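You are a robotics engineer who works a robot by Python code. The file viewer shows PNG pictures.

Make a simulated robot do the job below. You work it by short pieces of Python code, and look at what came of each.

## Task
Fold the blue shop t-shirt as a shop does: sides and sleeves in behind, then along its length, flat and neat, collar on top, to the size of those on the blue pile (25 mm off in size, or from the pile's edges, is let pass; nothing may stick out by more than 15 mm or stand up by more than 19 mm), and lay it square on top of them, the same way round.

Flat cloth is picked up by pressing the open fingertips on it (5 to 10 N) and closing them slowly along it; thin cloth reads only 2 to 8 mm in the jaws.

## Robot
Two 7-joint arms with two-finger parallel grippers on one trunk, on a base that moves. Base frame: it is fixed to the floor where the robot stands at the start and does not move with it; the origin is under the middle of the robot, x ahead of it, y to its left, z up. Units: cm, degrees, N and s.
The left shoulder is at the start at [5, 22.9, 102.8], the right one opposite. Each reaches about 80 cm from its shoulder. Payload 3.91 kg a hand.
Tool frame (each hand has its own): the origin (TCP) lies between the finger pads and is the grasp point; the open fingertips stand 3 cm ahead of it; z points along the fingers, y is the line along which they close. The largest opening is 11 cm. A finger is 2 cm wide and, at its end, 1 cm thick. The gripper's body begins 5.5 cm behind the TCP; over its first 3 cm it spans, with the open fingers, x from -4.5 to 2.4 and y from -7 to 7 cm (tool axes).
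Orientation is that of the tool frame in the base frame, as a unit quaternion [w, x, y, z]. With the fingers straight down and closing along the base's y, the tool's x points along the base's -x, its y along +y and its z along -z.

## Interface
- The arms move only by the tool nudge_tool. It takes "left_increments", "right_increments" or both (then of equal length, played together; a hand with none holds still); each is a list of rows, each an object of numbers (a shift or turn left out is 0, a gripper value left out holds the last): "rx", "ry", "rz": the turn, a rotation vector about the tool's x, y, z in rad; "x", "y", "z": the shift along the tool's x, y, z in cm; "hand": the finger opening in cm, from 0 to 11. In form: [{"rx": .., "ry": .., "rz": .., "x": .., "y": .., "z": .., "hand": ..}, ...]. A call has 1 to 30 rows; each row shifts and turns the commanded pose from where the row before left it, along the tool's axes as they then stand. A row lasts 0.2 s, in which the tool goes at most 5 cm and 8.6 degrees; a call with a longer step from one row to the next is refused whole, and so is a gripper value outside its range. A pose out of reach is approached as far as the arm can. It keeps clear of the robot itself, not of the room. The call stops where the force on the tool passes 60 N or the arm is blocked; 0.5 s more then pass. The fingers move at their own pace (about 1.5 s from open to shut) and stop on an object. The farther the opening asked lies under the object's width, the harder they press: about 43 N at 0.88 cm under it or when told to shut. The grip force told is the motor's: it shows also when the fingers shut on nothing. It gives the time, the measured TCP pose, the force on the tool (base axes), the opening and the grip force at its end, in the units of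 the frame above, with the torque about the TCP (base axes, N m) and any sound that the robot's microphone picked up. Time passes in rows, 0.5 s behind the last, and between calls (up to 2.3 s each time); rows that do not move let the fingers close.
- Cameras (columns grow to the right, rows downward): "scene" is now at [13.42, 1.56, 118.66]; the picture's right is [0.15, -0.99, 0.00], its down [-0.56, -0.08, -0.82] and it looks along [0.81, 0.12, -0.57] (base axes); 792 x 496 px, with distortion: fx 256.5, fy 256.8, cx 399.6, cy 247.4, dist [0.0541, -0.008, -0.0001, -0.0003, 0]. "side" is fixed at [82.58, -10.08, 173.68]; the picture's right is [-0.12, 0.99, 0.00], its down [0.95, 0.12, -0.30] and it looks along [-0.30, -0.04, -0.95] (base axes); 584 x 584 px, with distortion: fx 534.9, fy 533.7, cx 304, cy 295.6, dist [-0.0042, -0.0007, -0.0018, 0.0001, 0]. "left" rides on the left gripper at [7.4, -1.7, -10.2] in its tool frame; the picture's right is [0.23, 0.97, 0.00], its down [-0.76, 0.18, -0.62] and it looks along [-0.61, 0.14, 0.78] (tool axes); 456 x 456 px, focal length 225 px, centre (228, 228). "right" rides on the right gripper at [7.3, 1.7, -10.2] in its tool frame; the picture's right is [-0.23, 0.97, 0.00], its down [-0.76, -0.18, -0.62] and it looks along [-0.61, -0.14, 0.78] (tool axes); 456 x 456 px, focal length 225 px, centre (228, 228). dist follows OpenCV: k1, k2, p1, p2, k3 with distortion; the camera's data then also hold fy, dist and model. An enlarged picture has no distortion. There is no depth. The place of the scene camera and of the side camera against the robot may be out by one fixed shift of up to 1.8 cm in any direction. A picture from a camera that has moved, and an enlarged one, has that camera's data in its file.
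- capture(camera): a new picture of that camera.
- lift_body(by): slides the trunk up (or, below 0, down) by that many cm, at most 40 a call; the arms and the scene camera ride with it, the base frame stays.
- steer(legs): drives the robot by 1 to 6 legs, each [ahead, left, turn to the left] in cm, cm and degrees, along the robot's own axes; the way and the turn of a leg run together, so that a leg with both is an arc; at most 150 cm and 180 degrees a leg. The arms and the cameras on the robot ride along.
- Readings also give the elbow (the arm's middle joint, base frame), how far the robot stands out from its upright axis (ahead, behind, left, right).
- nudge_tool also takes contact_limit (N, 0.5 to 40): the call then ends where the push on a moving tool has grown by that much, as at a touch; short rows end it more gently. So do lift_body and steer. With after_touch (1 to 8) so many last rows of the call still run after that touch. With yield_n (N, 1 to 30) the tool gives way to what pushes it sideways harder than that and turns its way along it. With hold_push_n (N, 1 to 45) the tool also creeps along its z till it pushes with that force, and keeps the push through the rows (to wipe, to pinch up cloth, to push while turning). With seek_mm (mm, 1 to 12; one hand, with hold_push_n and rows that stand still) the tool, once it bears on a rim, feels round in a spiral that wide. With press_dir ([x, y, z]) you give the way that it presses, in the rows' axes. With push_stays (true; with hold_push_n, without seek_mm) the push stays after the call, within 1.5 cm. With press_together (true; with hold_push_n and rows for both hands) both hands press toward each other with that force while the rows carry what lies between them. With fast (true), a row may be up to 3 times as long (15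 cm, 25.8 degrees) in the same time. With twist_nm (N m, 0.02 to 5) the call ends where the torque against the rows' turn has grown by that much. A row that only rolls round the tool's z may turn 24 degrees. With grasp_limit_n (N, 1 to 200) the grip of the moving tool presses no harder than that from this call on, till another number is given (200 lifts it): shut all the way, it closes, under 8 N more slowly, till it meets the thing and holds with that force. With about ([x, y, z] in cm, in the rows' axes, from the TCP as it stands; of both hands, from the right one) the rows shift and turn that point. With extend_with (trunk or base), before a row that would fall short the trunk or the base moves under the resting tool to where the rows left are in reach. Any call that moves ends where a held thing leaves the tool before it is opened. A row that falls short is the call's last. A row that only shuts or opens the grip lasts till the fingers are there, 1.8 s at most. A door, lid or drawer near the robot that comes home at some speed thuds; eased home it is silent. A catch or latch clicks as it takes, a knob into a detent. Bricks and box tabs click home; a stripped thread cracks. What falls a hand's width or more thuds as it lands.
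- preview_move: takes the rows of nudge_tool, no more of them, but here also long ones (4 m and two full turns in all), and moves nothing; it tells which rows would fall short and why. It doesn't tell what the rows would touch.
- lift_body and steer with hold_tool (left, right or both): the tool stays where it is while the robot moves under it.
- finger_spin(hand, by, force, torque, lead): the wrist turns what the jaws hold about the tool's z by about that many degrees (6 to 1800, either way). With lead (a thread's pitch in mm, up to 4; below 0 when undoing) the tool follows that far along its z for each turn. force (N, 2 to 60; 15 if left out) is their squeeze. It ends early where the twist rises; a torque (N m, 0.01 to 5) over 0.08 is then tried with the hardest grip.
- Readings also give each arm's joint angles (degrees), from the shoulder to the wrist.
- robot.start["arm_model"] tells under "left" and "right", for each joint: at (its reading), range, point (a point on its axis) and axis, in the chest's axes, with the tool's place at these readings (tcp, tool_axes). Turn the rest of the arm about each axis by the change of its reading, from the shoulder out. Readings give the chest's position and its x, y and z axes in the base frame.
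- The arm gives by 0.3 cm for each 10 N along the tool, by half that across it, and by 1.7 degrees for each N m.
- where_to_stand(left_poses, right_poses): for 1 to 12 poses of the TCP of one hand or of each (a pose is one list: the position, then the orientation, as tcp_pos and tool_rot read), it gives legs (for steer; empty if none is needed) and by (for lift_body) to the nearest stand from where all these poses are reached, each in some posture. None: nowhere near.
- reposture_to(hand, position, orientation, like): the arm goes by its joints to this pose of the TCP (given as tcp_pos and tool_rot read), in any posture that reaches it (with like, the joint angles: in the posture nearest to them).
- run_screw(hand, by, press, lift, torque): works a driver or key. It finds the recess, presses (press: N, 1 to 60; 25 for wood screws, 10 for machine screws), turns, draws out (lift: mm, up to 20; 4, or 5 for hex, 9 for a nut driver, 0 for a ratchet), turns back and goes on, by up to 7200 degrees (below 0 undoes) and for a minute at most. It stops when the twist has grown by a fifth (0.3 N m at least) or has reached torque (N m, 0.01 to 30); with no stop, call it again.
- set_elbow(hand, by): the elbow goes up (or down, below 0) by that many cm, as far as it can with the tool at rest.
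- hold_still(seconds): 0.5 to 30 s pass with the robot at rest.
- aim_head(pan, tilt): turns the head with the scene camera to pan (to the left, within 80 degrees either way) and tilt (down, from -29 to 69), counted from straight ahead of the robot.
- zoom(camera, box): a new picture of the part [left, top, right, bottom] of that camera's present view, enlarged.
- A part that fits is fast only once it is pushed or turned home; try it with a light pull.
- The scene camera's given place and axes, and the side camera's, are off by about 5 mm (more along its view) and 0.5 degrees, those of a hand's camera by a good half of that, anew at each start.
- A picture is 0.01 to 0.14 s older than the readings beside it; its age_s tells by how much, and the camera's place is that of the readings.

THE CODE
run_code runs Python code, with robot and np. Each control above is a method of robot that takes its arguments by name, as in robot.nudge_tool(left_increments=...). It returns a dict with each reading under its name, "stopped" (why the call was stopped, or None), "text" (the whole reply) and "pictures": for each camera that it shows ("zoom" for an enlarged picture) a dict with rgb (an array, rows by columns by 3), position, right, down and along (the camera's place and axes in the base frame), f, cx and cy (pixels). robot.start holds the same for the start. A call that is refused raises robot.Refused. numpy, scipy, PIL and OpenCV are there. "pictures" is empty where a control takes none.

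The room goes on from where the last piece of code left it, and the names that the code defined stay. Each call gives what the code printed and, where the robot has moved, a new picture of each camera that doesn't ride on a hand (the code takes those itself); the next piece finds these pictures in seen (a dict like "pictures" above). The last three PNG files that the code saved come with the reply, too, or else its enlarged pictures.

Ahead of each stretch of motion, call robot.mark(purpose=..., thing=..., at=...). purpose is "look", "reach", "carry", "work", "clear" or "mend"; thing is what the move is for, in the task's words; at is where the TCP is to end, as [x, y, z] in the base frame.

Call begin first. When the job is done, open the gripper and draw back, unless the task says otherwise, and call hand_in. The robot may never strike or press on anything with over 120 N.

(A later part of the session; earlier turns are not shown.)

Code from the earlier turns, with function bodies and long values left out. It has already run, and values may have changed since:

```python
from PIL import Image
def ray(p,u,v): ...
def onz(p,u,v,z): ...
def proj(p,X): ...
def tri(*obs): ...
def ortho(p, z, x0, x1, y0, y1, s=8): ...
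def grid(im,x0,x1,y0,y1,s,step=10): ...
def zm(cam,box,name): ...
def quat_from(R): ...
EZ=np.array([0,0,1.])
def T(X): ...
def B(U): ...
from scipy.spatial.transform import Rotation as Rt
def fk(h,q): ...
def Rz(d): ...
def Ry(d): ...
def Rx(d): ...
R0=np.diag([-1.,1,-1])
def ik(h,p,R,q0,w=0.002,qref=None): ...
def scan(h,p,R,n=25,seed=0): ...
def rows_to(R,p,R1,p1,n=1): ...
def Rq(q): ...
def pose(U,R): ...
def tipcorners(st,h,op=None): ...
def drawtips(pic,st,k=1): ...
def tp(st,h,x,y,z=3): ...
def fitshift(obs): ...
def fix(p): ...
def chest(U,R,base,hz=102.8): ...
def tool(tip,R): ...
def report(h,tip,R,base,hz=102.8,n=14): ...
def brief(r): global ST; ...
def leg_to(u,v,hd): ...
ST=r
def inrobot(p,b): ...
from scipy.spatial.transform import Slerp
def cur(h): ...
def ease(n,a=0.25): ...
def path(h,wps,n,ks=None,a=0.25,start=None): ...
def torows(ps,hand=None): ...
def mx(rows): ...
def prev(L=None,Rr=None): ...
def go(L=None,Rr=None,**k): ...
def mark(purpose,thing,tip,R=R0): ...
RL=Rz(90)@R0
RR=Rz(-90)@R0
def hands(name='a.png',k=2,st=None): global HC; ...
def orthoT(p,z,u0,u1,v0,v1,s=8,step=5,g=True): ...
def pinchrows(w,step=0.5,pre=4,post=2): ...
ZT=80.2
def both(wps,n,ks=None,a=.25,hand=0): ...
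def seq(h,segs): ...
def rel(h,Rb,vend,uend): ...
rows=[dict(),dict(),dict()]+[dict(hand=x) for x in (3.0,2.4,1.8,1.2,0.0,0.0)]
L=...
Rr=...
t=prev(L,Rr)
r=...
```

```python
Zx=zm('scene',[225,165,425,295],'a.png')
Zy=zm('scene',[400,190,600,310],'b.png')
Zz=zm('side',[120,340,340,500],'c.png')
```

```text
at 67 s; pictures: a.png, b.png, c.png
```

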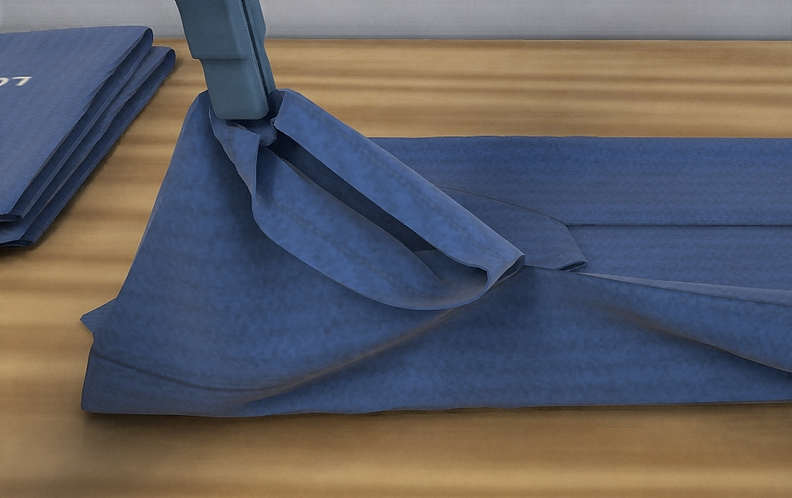

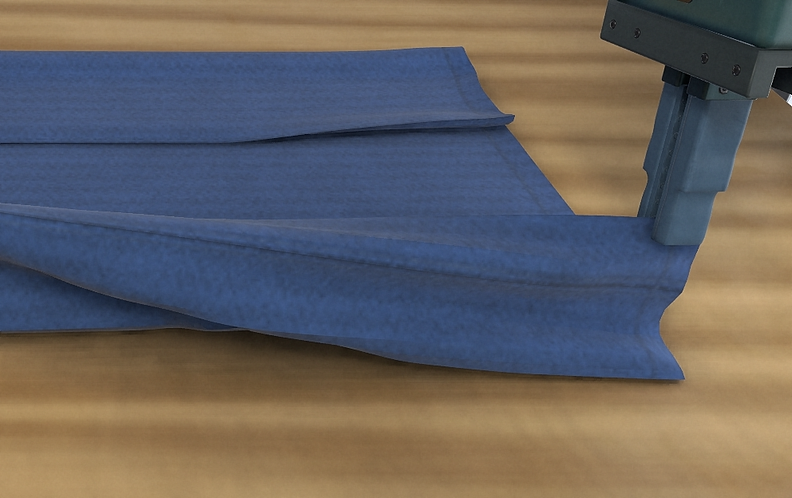

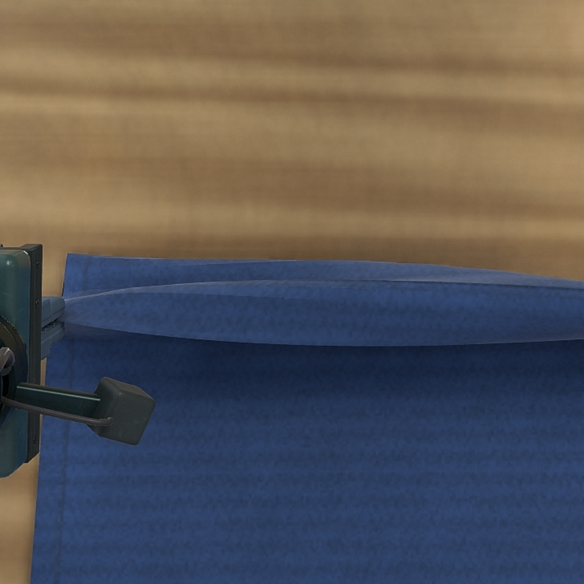

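```python
mark('work','blue t-shirt, fold the second side and sleeve in',[93.5,5.8,83.5],RL)
r=robot.steer(legs=[leg_to(33.8,-13.0,0)],hold_tool='both');brief(r)
L=torows(path('left',[(np.array([83.5,5.8,96]),Ry(3)@RL),(np.array([90,5.7,90.5]),Ry(6)@RL),(np.array([93.5,5.6,84.2]),Ry(7)@RL)],15,ks=[0,.33,.66,1],a=.3),hand=0)
Rr=torows(path('right',[(np.array([80.5,-45.8,86.6]),Ry(20)@RR),(np.array([84.5,-45.8,85.3]),Ry(24)@RR),(np.array([87,-45.7,83.2]),Ry(25)@RR)],15,ks=[0,.33,.66,1],a=.3),hand=0)
t=prev(L,Rr)
if 'every row' in t:
    r=go(L,Rr)
    Sd=fix(robot.capture(camera='side')['pictures']['side']);Sc=fix(robot.capture(camera='scene')['pictures']['scene'])
    a=orthoT(Sd,ZT+.6,65,110,-55,30,11,5);b=orthoT(Sc,ZT+.8,65,110,-55,30,11,5)
    Image.fromarray(np.vstack([a,b])).save('c.png')
    hands()
    Zx=zm('scene',[190,170,630,380],'b.png')
```

```text
t 69.9 stopped: None | base u,v,head 33.4 -13.0 0.0 chest z 102.8 out [53.0, 30.0, 50.0, 55.0]
  left tip [75.42, 5.62, 97.62] z-ax [-0.01, 0.01, -1.0] y-ax [-1.0, 0.0, 0.01] open 0.18 grip 42.6 F [-0.2, -0.6, -0.7] elbow [58.0, 30.0, 115.0] q [123.4, 44.4, -101.6, 103.4, -64.2, 96.8, -31.9]
  right tip [75.52, -45.88, 86.04] z-ax [-0.25, -0.0, -0.97] y-ax [0.97, -0.0, -0.25] open 0.29 grip 4.0 F [0.0, 0.3, 0.1] elbow [55.0, -61.0, 108.0] q [110.6, 57.8, -109.7, 95.4, -71.3, 98.8, -54.1]
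L 15 (np.float64(2.68), np.float64(0.9))
R 15 (np.float64(1.44), np.float64(1.6))
every row is in reach
t 73.4 stopped: None | base u,v,head 33.4 -13.0 0.0 chest z 102.73 out [68.0, 30.0, 37.0, 42.0]
  left tip [93.51, 5.59, 84.25] z-ax [-0.12, -0.0, -0.99] y-ax [-0.99, -0.0, 0.12] open 0.18 grip 43.1 F [-0.3, -0.4, 0.2] elbow [68.0, 17.0, 107.0] q [99.5, 17.5, -106.6, 45.0, -70.7, 92.9, -64.0]
  right tip [87.04, -45.73, 83.24] z-ax [-0.42, -0.0, -0.91] y-ax [0.91, -0.0, -0.42] open 0.29 grip 4.2 F [-0.3, 0.3, 0.2] elbow [66.0, -49.0, 106.0] q [96.9, 27.6, -109.3, 39.5, -69.3, 109.0, -79.6]
  >> left joints allow a turn about the tool's z of: [110.0, -240.0] | right joints allow a turn about the tool's z of: [260.0, -90.0]
at 73 s; pictures: scene, side, c.png, a.png, b.png
```

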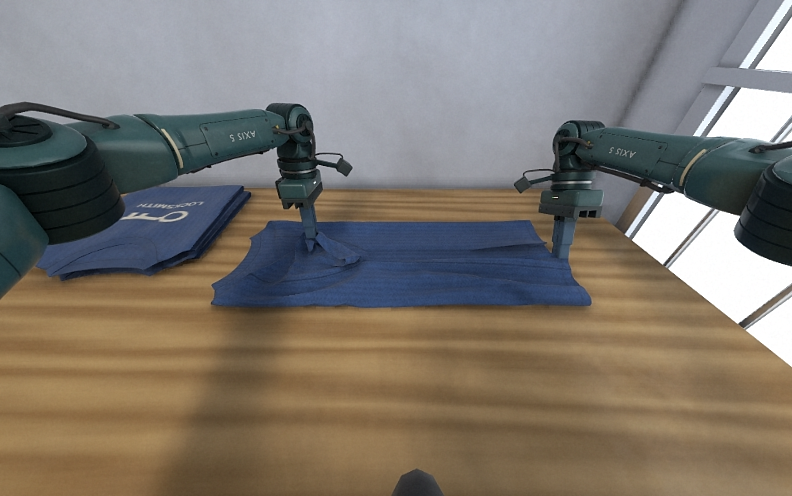

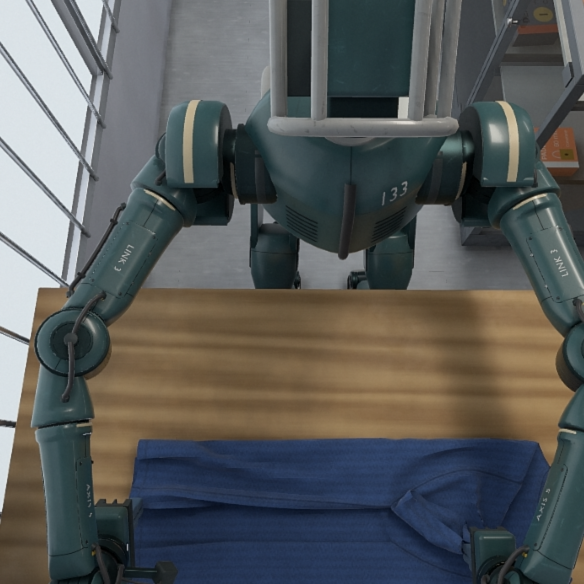

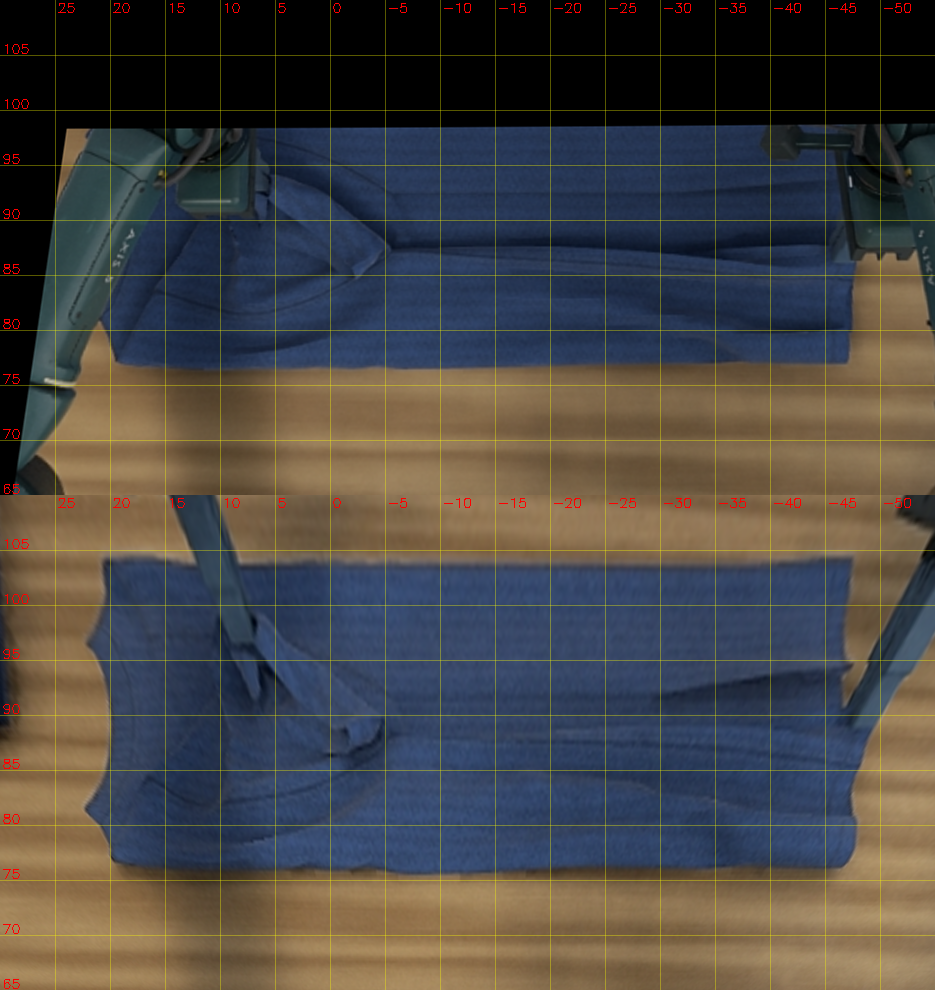

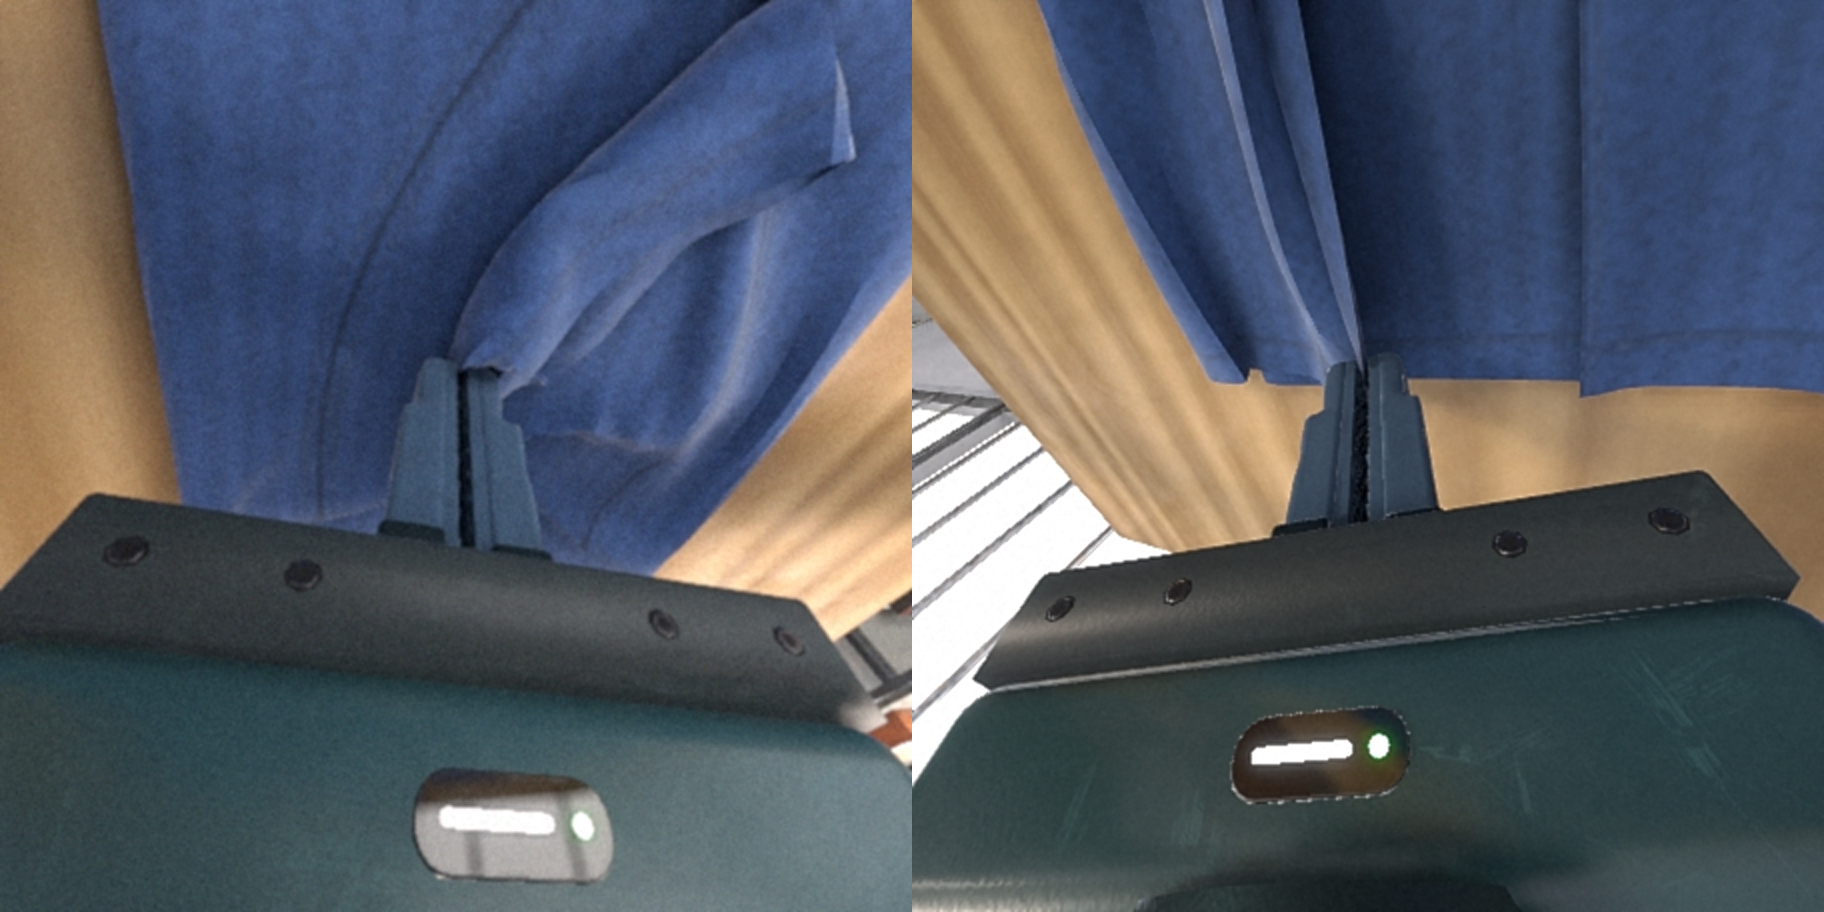

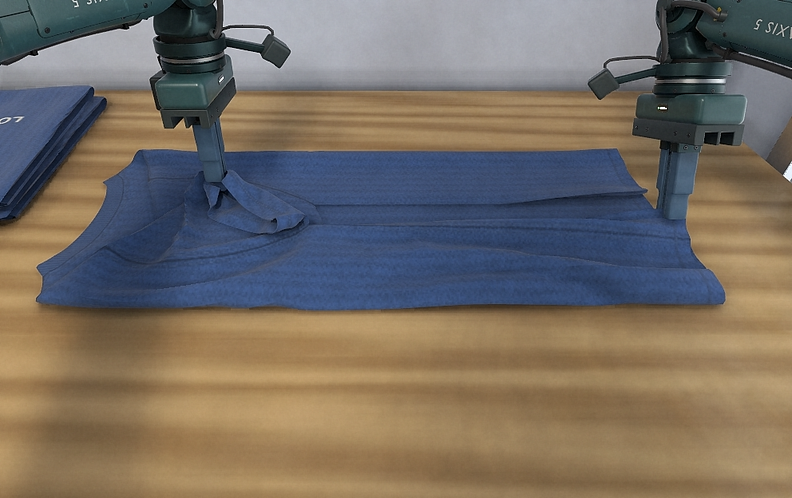

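```python
def fin(h,p1,R1,R2,op):
    p1=np.array(p1)
    return seq(h,[([(p1,R1)],5,0,None,.3),([(p1,R1)],1,op,None,0),
        ([(p1+[2.5,-.3 if h=='left' else 0,0.3],R2),(p1+[4,-.6 if h=='left' else 0,2.0],R2),(p1+[4,-.6 if h=='left' else 0,7],R2)],10,op,None,.2)])
L=fin('left',[94.6,5.6,82.5],Ry(6)@RL,Ry(-4)@RL,4.5)
Rr=fin('right',[88.6,-45.7,82.2],Ry(22)@RR,Ry(10)@RR,2.0)
t=prev(L,Rr)
if 'every row' in t:
    mark('clear','blue t-shirt, let go of the second fold',[98.6,5,89.5],RL)
    r=go(L,Rr)
    def look(u0=65,u1=110,v0=-55,v1=30,s=11,name='c.png'):
        global Sd,Sc
        Sd=fix(robot.capture(camera='side')['pictures']['side']);Sc=fix(robot.capture(camera='scene')['pictures']['scene'])
        Image.fromarray(np.vstack([orthoT(Sd,ZT+.6,u0,u1,v0,v1,s,5),orthoT(Sc,ZT+.8,u0,u1,v0,v1,s,5)])).save(name)
    look()
    hands()
    Zx=zm('scene',[190,170,630,380],'b.png')
```

```text
L 16 (np.float64(1.28), np.float64(4.8))
R 16 (np.float64(1.27), np.float64(5.8))
every row is in reach
t 77.6 stopped: None | base u,v,head 33.4 -13.0 0.0 chest z 102.73 out [70.0, 30.0, 34.0, 40.0]
  left tip [98.62, 5.0, 89.47] z-ax [0.06, 0.0, -1.0] y-ax [-1.0, -0.01, -0.06] open 4.5 grip 0.0 F [-0.1, -0.2, -0.3] elbow [69.0, 14.0, 109.0] q [102.6, 11.4, -105.1, 33.1, -74.3, 90.3, -69.0]
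  right tip [92.57, -45.74, 89.22] z-ax [-0.18, -0.0, -0.98] y-ax [0.98, -0.0, -0.18] open 1.98 grip 0.0 F [-0.3, 0.1, -0.2] elbow [67.0, -48.0, 108.0] q [102.6, 24.7, -106.7, 33.3, -73.0, 103.7, -82.6]
  >> left joints allow a turn about the tool's z of: [100.0, -240.0] | right joints allow a turn about the tool's z of: [260.0, -90.0]
at 78 s; pictures: scene, side, c.png, a.png, b.png
```

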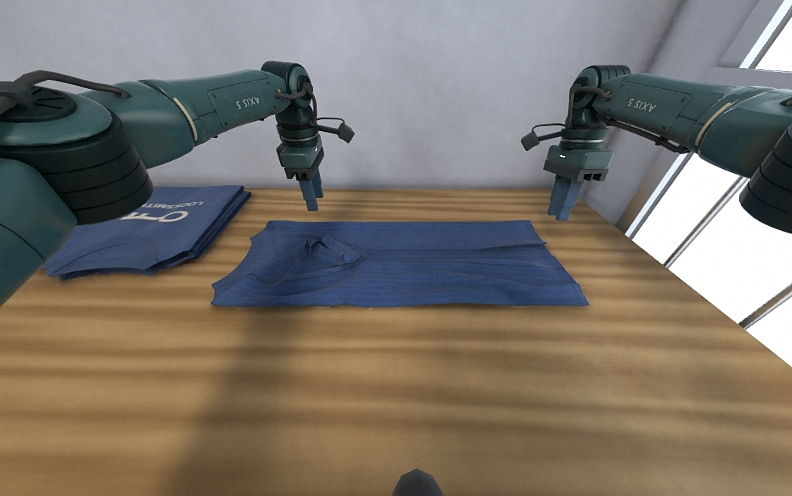

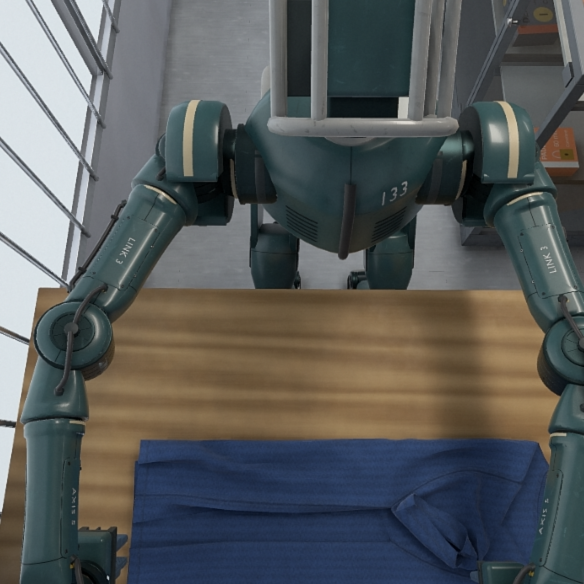

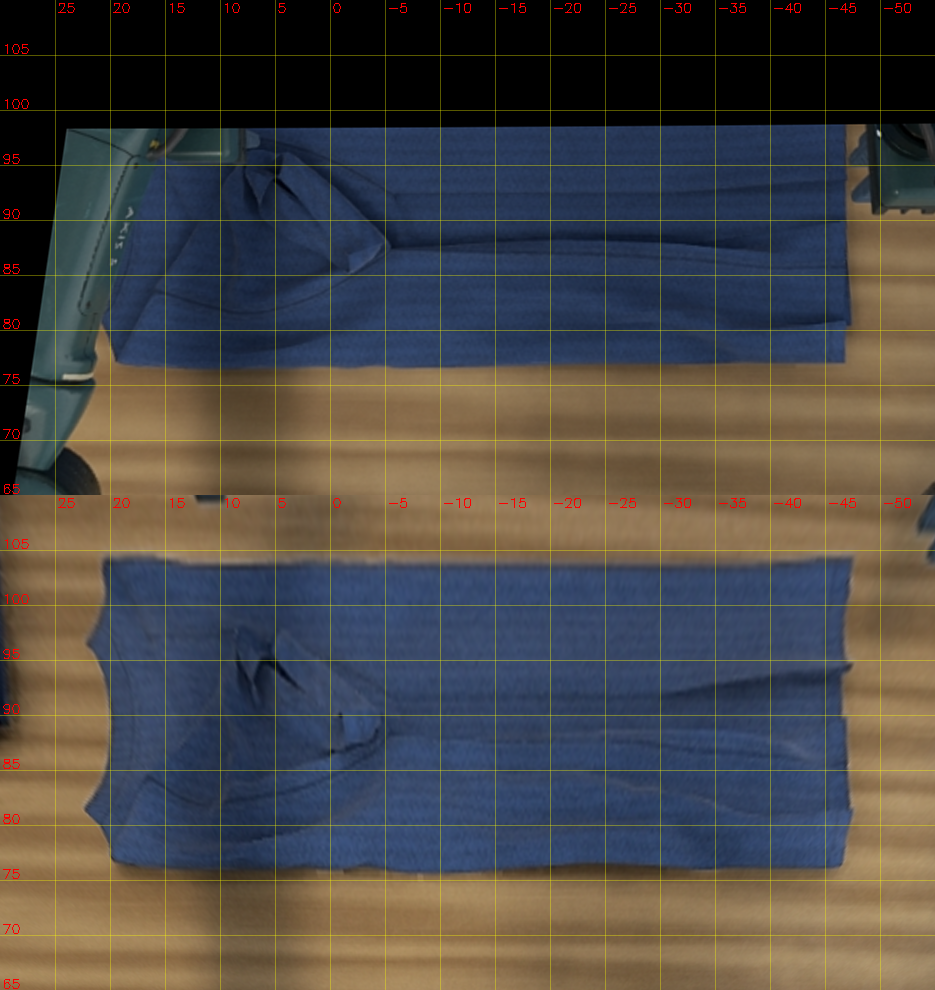

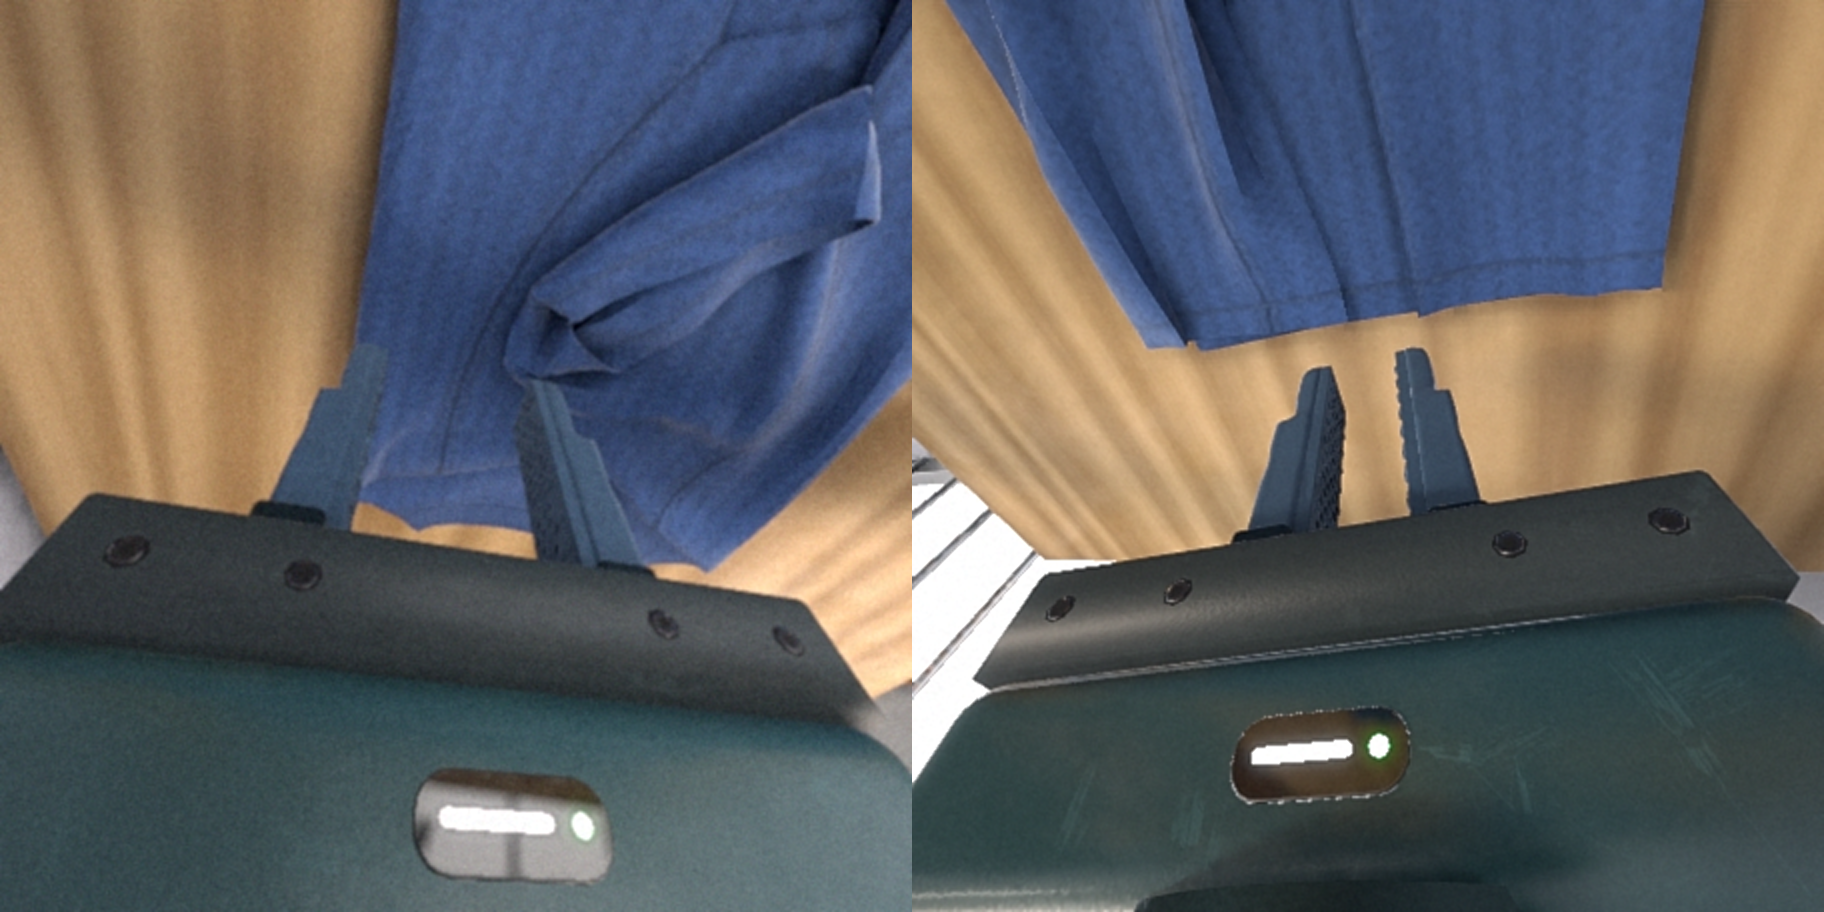

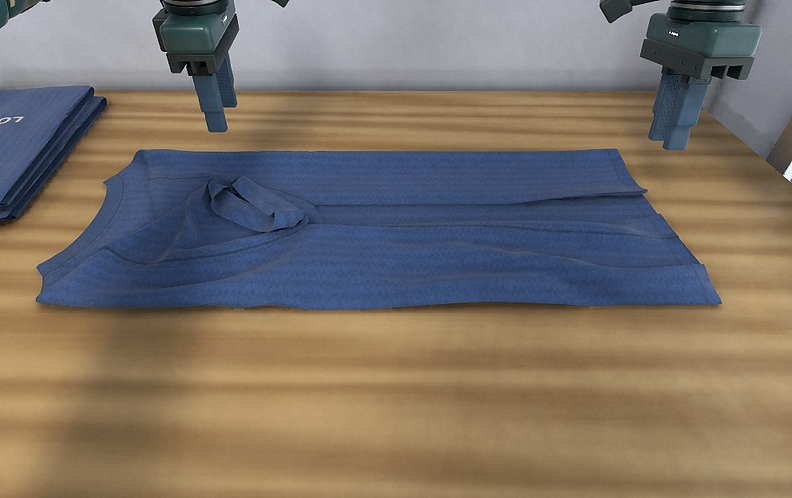

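```python
Za=zm('scene',[285,220,385,283],'a.png')
Zb=zm('side',[375,455,505,584],'b.png')
Zc=zm('left',[236,20,456,240],'c.png')
```

```text
at 78 s; pictures: a.png, b.png, c.png
```

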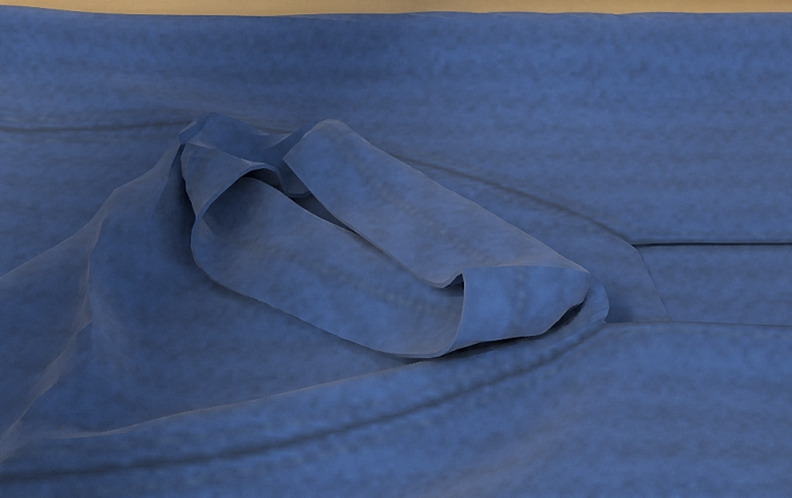

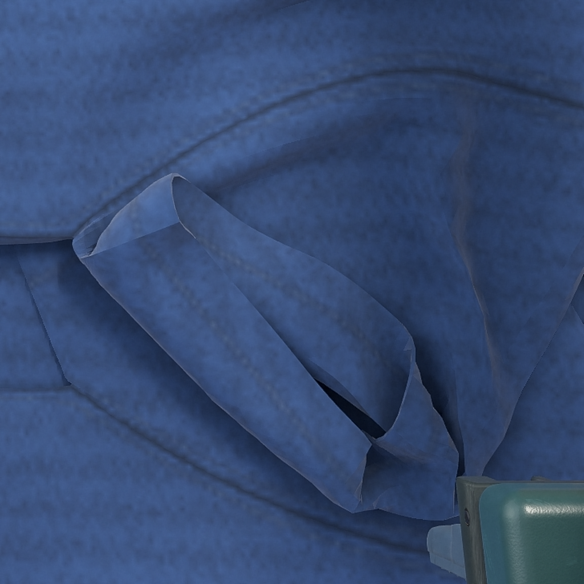

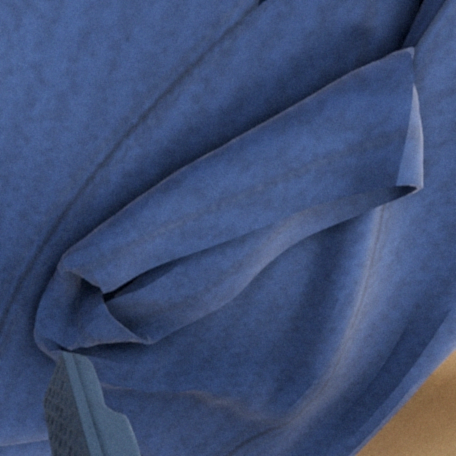

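```python
for k,(a,b) in {'slvLow top':((463,268),(181,222)),'fold end':((588,271),(82,258)),'pit':((608,321),(73,240)),'back edge corner':((284,159),(369,440)),'slvTop':((198,217),(414,350)),'fold top':((333,120),(357,511)),'pit1':((634,244),(69,384)),'front edge low':((440,355),(178,176))}.items():
    X,e=tri((fix(Za),*a),(fix(Zb),*b));print(k,T(X),e)
```

```text
slvLow top [86.67 -2.09 84.04] [0.0, 0.0]
fold end [87.94 -5.22 82.87] [0.17, 0.17]
pit [87.47 -5.49 81.55] [0.02, 0.02]
back edge corner [93.76  4.42 82.31] [0.07, 0.07]
slvTop [90.88  6.14 82.44] [0.04, 0.04]
fold top [96.04  3.71 82.09] [0.1, 0.1]
pit1 [92.32 -5.62 80.28] [0.01, 0.01]
front edge low [85.25 -1.64 82.32] [0.13, 0.13]
at 78 s; pictures: none, as the robot has not moved
```

```python
for k,(u,v,zz) in {'far hem corner':((1663-912)/2,288/2,81.3),'near hem corner':((1148-912)/2,347/2,81.0),'flap1 edge':((1420-912)/2,316/2,81.3)}.items(): print(k,T(onz(HC['right'],u,v,zz)))
for k,(u,v,zz) in {'far sh corner':(356/2,505/2,81.3),'far edge':(385/2,130/2,80.9),'colF':(415/2,531/2,80.5),'near sh':(708/2,572/2,81)}.items(): print(k,T(onz(HC['left'],u,v,zz)))
Rk=Rz(141.5)@R0
def lean(R,dirv,deg):
    d=np.array([dirv[0],dirv[1],0.]);d/=np.linalg.norm(d)
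    return Rt.from_rotvec(np.radians(deg)*np.cross(-EZ,d)).as_matrix()@R
Rk1=lean(Rk,(.78,-.62),8)
L1=torows(path('left',[(np.array([89,4.5,88]),Rz(130)@R0),(np.array([86.3,3.8,85]),Rk1),(np.array([86.3,3.8,81.8]),Rk1)],13,ks=[0,.55,.8,1]),hand=5.8)
s=(np.array([86.3,3.8,81.8]),Rk1)
ps=path('left',[(np.array([97.7,-1.2,81.9]),Rk1)],12,a=.15,start=s)
L2=torows(ps,hand=list(np.round(np.linspace(6.2,10.6,12),2)))
L3=torows(path('left',[(np.array([98,-2,87.5]),Rk1)],4,start=ps[-1]))
t=prev(L1+L2+L3)
if 'every row' in t:
    mark('mend','blue t-shirt, smooth the turned-back cuff',[97.7,-1.2,81.9],Rk1)
    r=go(L1+L2+L3)
    hands()
    Za=zm('scene',[260,205,420,305],'b.png')
    Zb=zm('side',[365,440,510,584],'c.png')
```

```text
far hem corner [103.64 -47.15  81.3 ]
near hem corner [ 78.   -46.28  81.  ]
flap1 edge [ 93.52 -46.76  81.3 ]
far sh corner [102.58  20.39  81.3 ]
far edge [103.53  -0.47  80.9 ]
colF [98.23 22.62 80.5 ]
near sh [76.86 19.94 81.  ]
L 29 (np.float64(1.92), np.float64(7.4))
every row is in reach
t 83.8 stopped: None | base u,v,head 33.4 -13.0 0.0 chest z 102.79 out [72.0, 30.0, 34.0, 40.0]
  left tip [97.93, -2.01, 87.49] z-ax [0.11, -0.09, -0.99] y-ax [-0.63, -0.78, 0.0] open 10.63 grip 0.0 F [-0.3, -0.4, -0.4] elbow [69.0, 13.0, 109.0] q [102.2, 10.7, -105.9, 42.4, -70.6, 82.0, -8.6]
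  right tip [92.57, -45.74, 89.17] z-ax [-0.18, -0.0, -0.98] y-ax [0.98, -0.0, -0.18] open 1.98 grip 0.1 F [0.1, -0.0, -0.3] elbow [67.0, -48.0, 108.0] q [102.6, 24.8, -106.7, 33.4, -73.0, 103.6, -82.5]
  >> left joints allow a turn about the tool's z of: [160.0, -180.0]
at 84 s; pictures: scene, side, a.png, b.png, c.png
```

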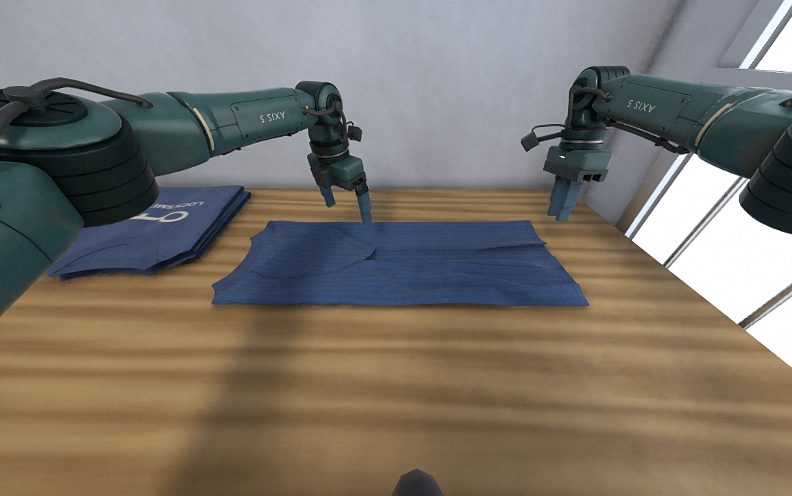

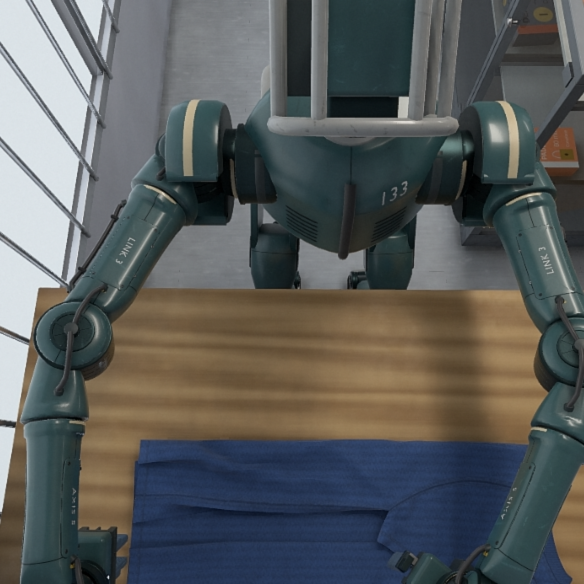

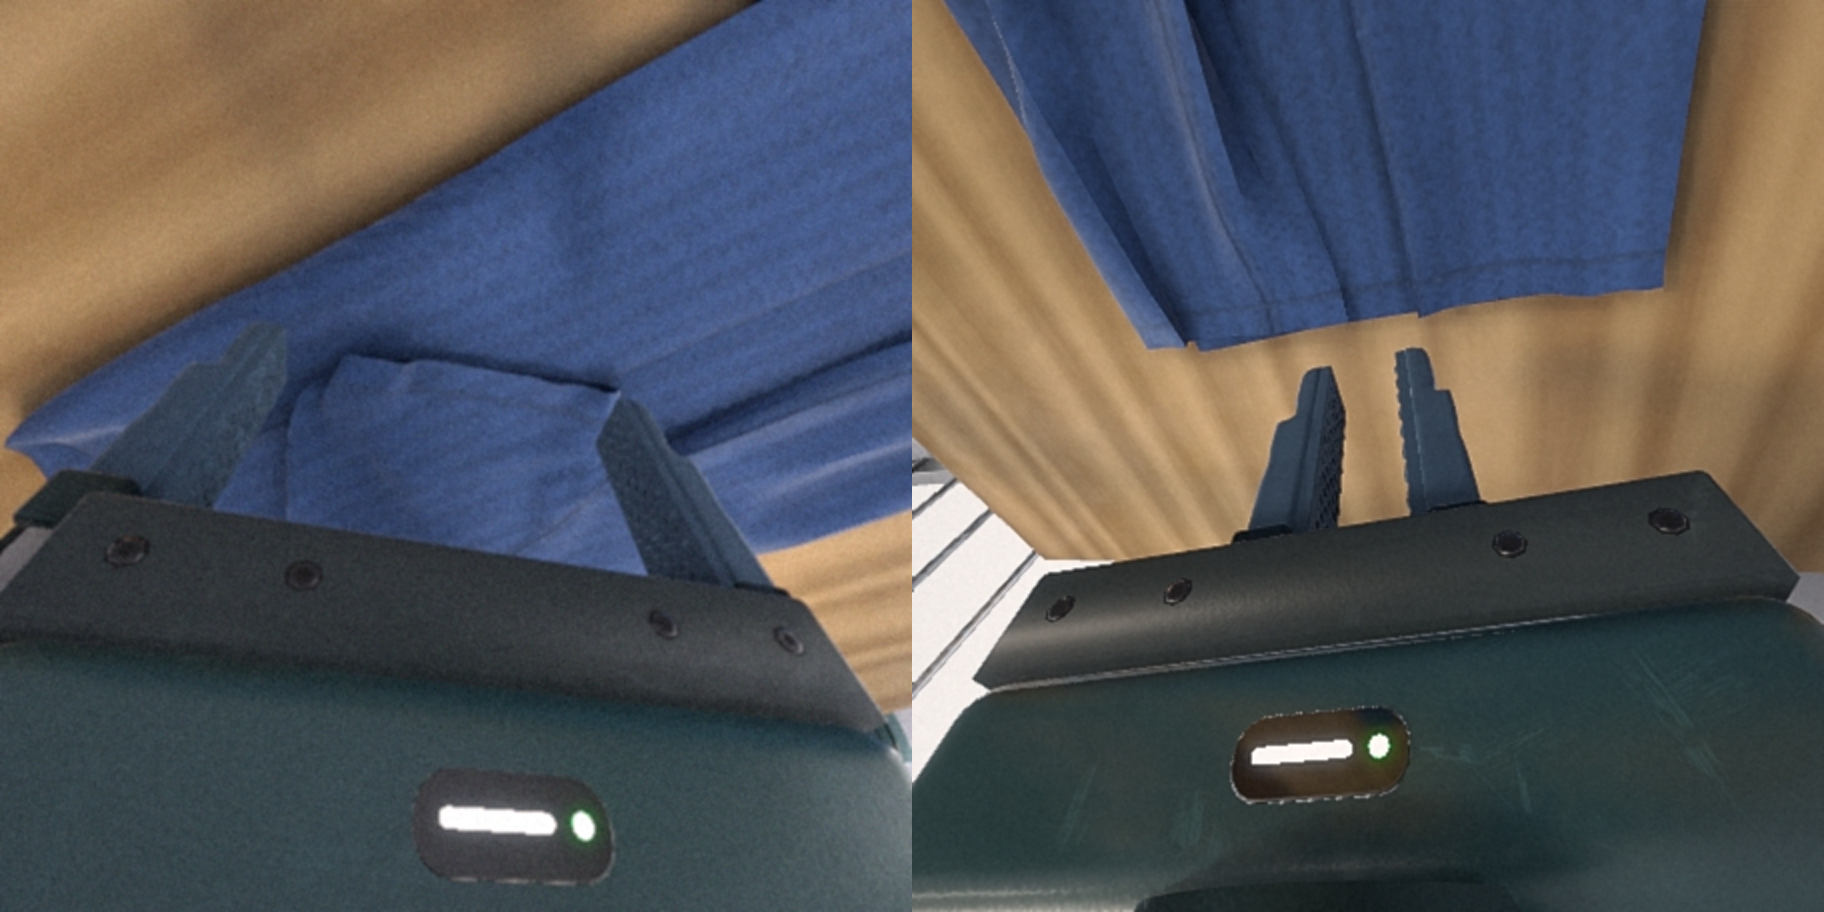

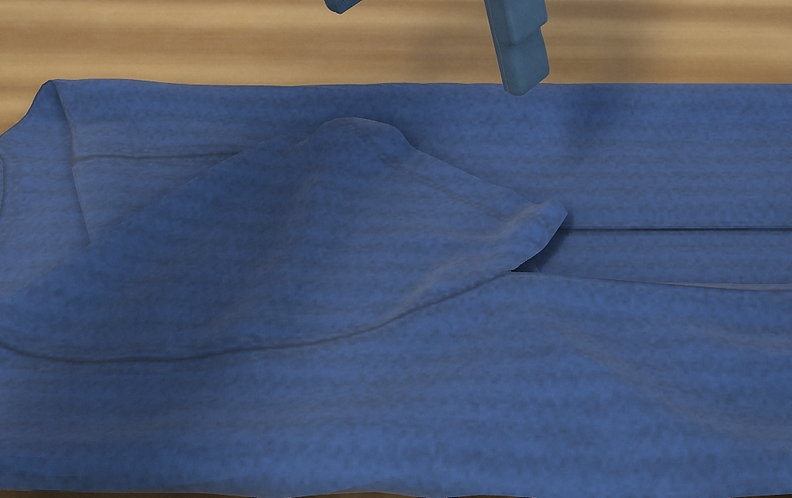

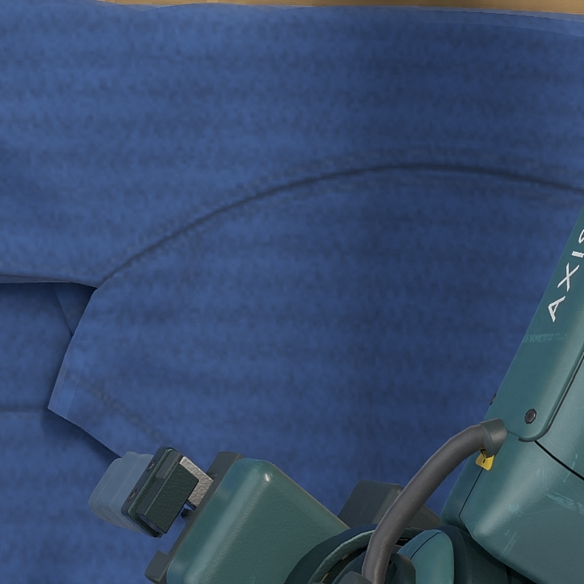

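```python
def look(u0=65,u1=110,v0=-55,v1=30,s=11,name='c.png',zs=80.1,zc=80.2):
    global Sd,Sc
    Sd=fix(robot.capture(camera='side')['pictures']['side']);Sc=fix(robot.capture(camera='scene')['pictures']['scene'])
    Image.fromarray(np.vstack([orthoT(Sd,zs,u0,u1,v0,v1,s,5),orthoT(Sc,zc,u0,u1,v0,v1,s,5)])).save(name)
look(70,110,-52,28,14)
Za=zm('scene',[195,205,335,320],'a.png')
Zb=zm('scene',[470,205,610,320],'b.png')
```

```text
at 84 s; pictures: c.png, a.png, b.png
```

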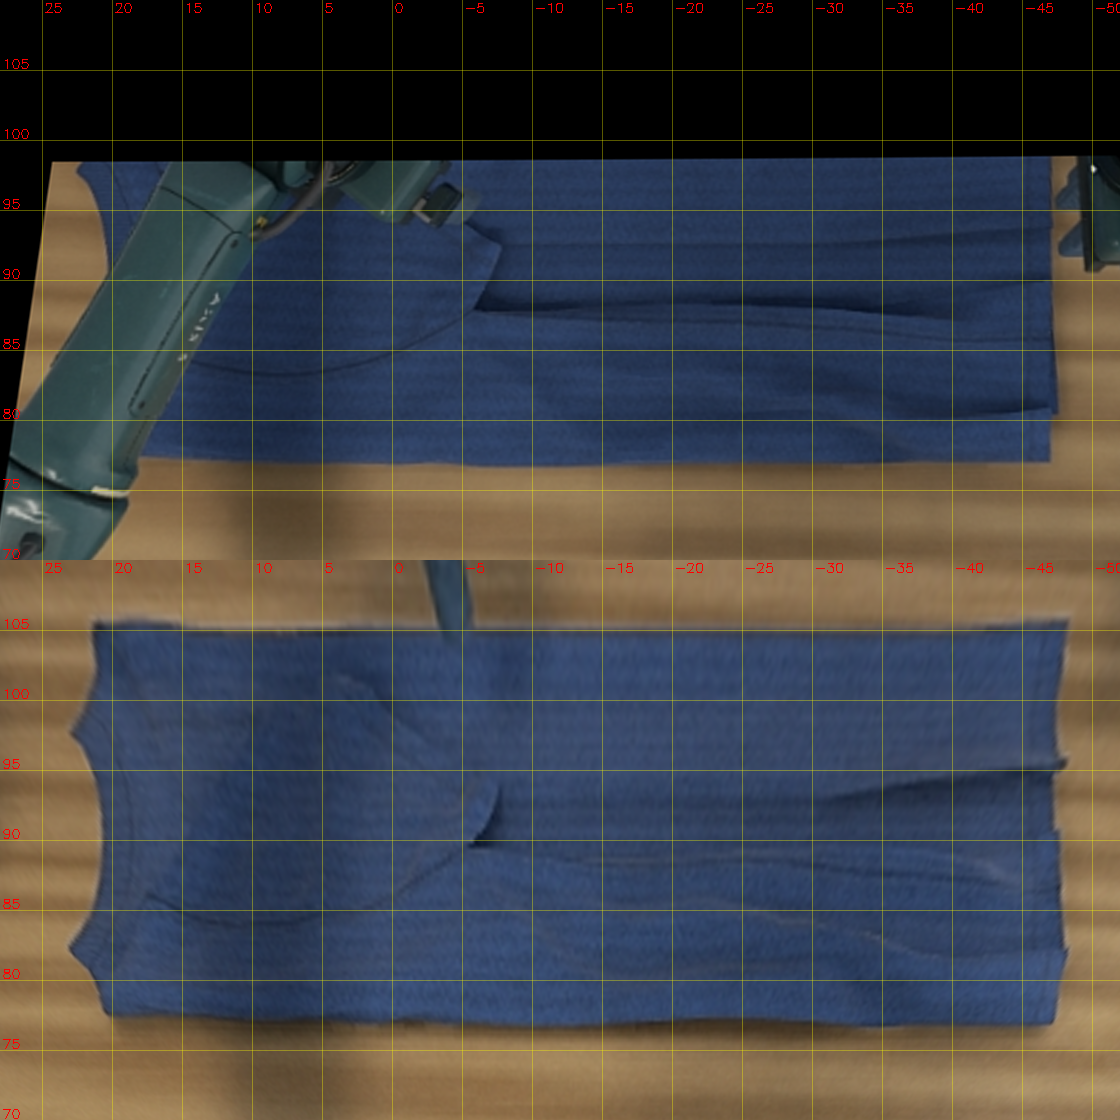

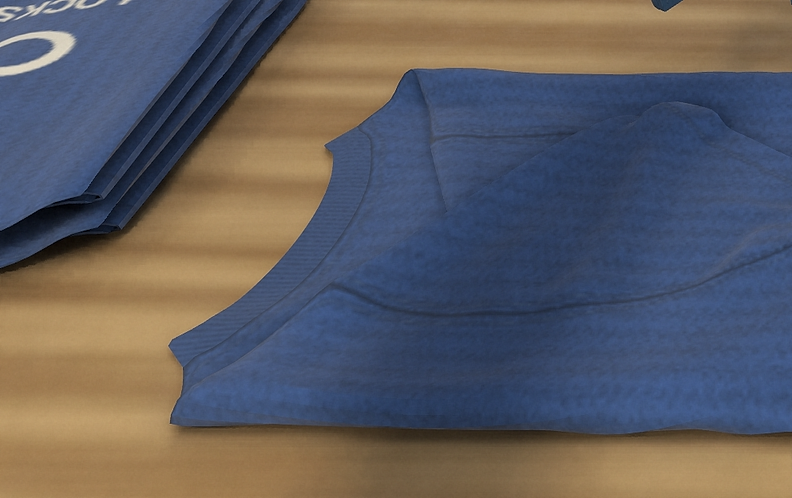

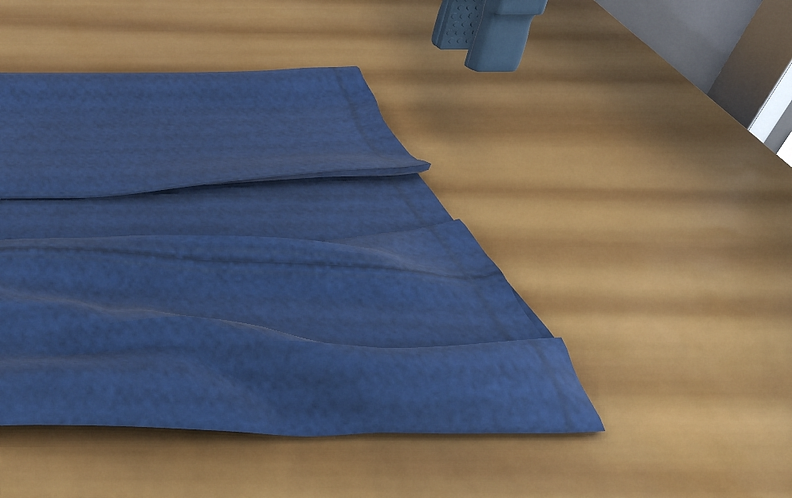

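```python
np.set_printoptions(precision=1,suppress=True,linewidth=190)
def follow(h,seqs,q):
    for nm,tip,R,base in seqs:
        p,Rc=chest(tool(tip,R),R,base)
        P0_,R0_,_=fk(h,q)
        sl=Slerp([0,1],Rt.from_matrix(np.array([R0_,Rc])))
        for s in np.linspace(0,1,7)[1:]:
            q,e=ik(h,P0_+s*(p-P0_),sl(s).as_matrix(),q)
        el=Rz(base[2])@fk(h,q)[2][3]+[base[0],base[1],102.8]
        print(' ',h,nm,'err %.1f'%e,q,'elbow',el)
    return q
RH=Rz(180)@R0
b3=(38.5,-31,15);b4=(38.5,-10,15);b5=(39,21,12)
RF=Rz(96.6)@R0;AX=(np.cos(np.radians(6.6)),np.sin(np.radians(6.6)))
for h,u,vf in (('left',82.2,52),('right',100.5,34)):
    q=np.array(ST[h+'_joint angles'])
    follow(h,[('turn',[u,-42.5,88],Rz(-135 if h=='right' else 170)@R0,b3),('hem',[u,-42.5,80.8],RH,b3),('top',[u,-37,104],lean(RH,(1,0),12),b3),
      ('down',[u,-4,83],lean(RH,(0,-1),15),b4),('pinch',[u,3,81.5],RH,b4),('up',[u,-5,112],lean(RH,(1,0),25),b4),
      ('turned',[88,-2+(9 if h=='left' else -9),116],lean(RF,AX,50),b4),
      ('far',[117 if h=='left' else 119,vf+3,116],lean(RF,AX,85),b5),('end',[88 if h=='left' else 90,vf,86],lean(RF,AX,35),b5)],q)
```

```text
left turn err 2.2 [101.9 -22.  -90.   59.4 -78.3  89.6  56.6] elbow [ 67.3 -13.5 108.6]
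  left hem err 2.0 [ 90.  -22.  -90.   60.7 -90.2  87.9  67.7] elbow [ 67.9 -13.4 102.8]
  left top err 0.0 [115.  -17.  -74.1  60.2 -83.9 103.5  65.3] elbow [ 65.5 -11.4 115.6]
  left down err 0.0 [ 84.9  13.4 -80.9  89.  -87.7  84.8  60. ] elbow [ 65.5  26.4 100.4]
  left pinch err 0.0 [ 88.6  15.9 -86.9  89.9 -91.4  92.7  58.9] elbow [ 65.   27.6 102.2]
  left up err 0.0 [120.    3.4 -70.3  79.4 -86.4 104.5  64.2] elbow [ 63.1  20.2 118.9]
  left turned err 0.0 [ 121.8   23.   -77.2   94.6 -103.7   90.7  -26.5] elbow [ 58.5  29.8 118.6]
  left far err 0.0 [ 103.4   16.   -85.3   40.2 -133.3   28.   -46.4] elbow [ 66.6  57.1 110. ]
  left end err 0.0 [  96.1   52.8  -95.1  113.4 -116.8   69.3  -29. ] elbow [ 54.   71.6 104.8]
  right turn err 0.0 [ 108.7   37.  -109.5   68.9  -73.3   88.    -1. ] elbow [ 77.6 -62.  110.5]
  right hem err 0.0 [ 103.7   37.  -114.6   70.7  -74.    78.7   44.7] elbow [ 78.2 -61.9 108.1]
  right top err 0.0 [ 124.2   27.5 -108.1   63.5  -71.6   94.3   47.8] elbow [ 75.5 -57.9 118.2]
  right down err 0.0 [  96.1   -8.1 -115.6   21.1  -74.3   96.5   41.7] elbow [ 77.  -17.  105.2]
  right pinch err 0.2 [  92.   -15.  -109.7    7.5  -69.8   89.1   37. ] elbow [ 75.2 -13.7 103.2]
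  right up err 3.3 [ 122.2  -12.9 -116.9    3.   -67.   101.2   28.6] elbow [ 71.9 -15.8 117.9]
  right turned err 18.4 [ 136.6  -16.  -138.8    3.   -47.9  105.1  113.9] elbow [ 67.3 -15.8 123.2]
  right far err 0.5 [ 108.7  -20.8 -146.     7.5  -90.6   34.1  152.7] elbow [ 73.2  17.2 110.4]
  right end err 0.0 [  77.2    8.2  -73.7   96.1 -137.5  102.5  171. ] elbow [78.8  3.5 96.5]
at 84 s; pictures: none, as the robot has not moved
```

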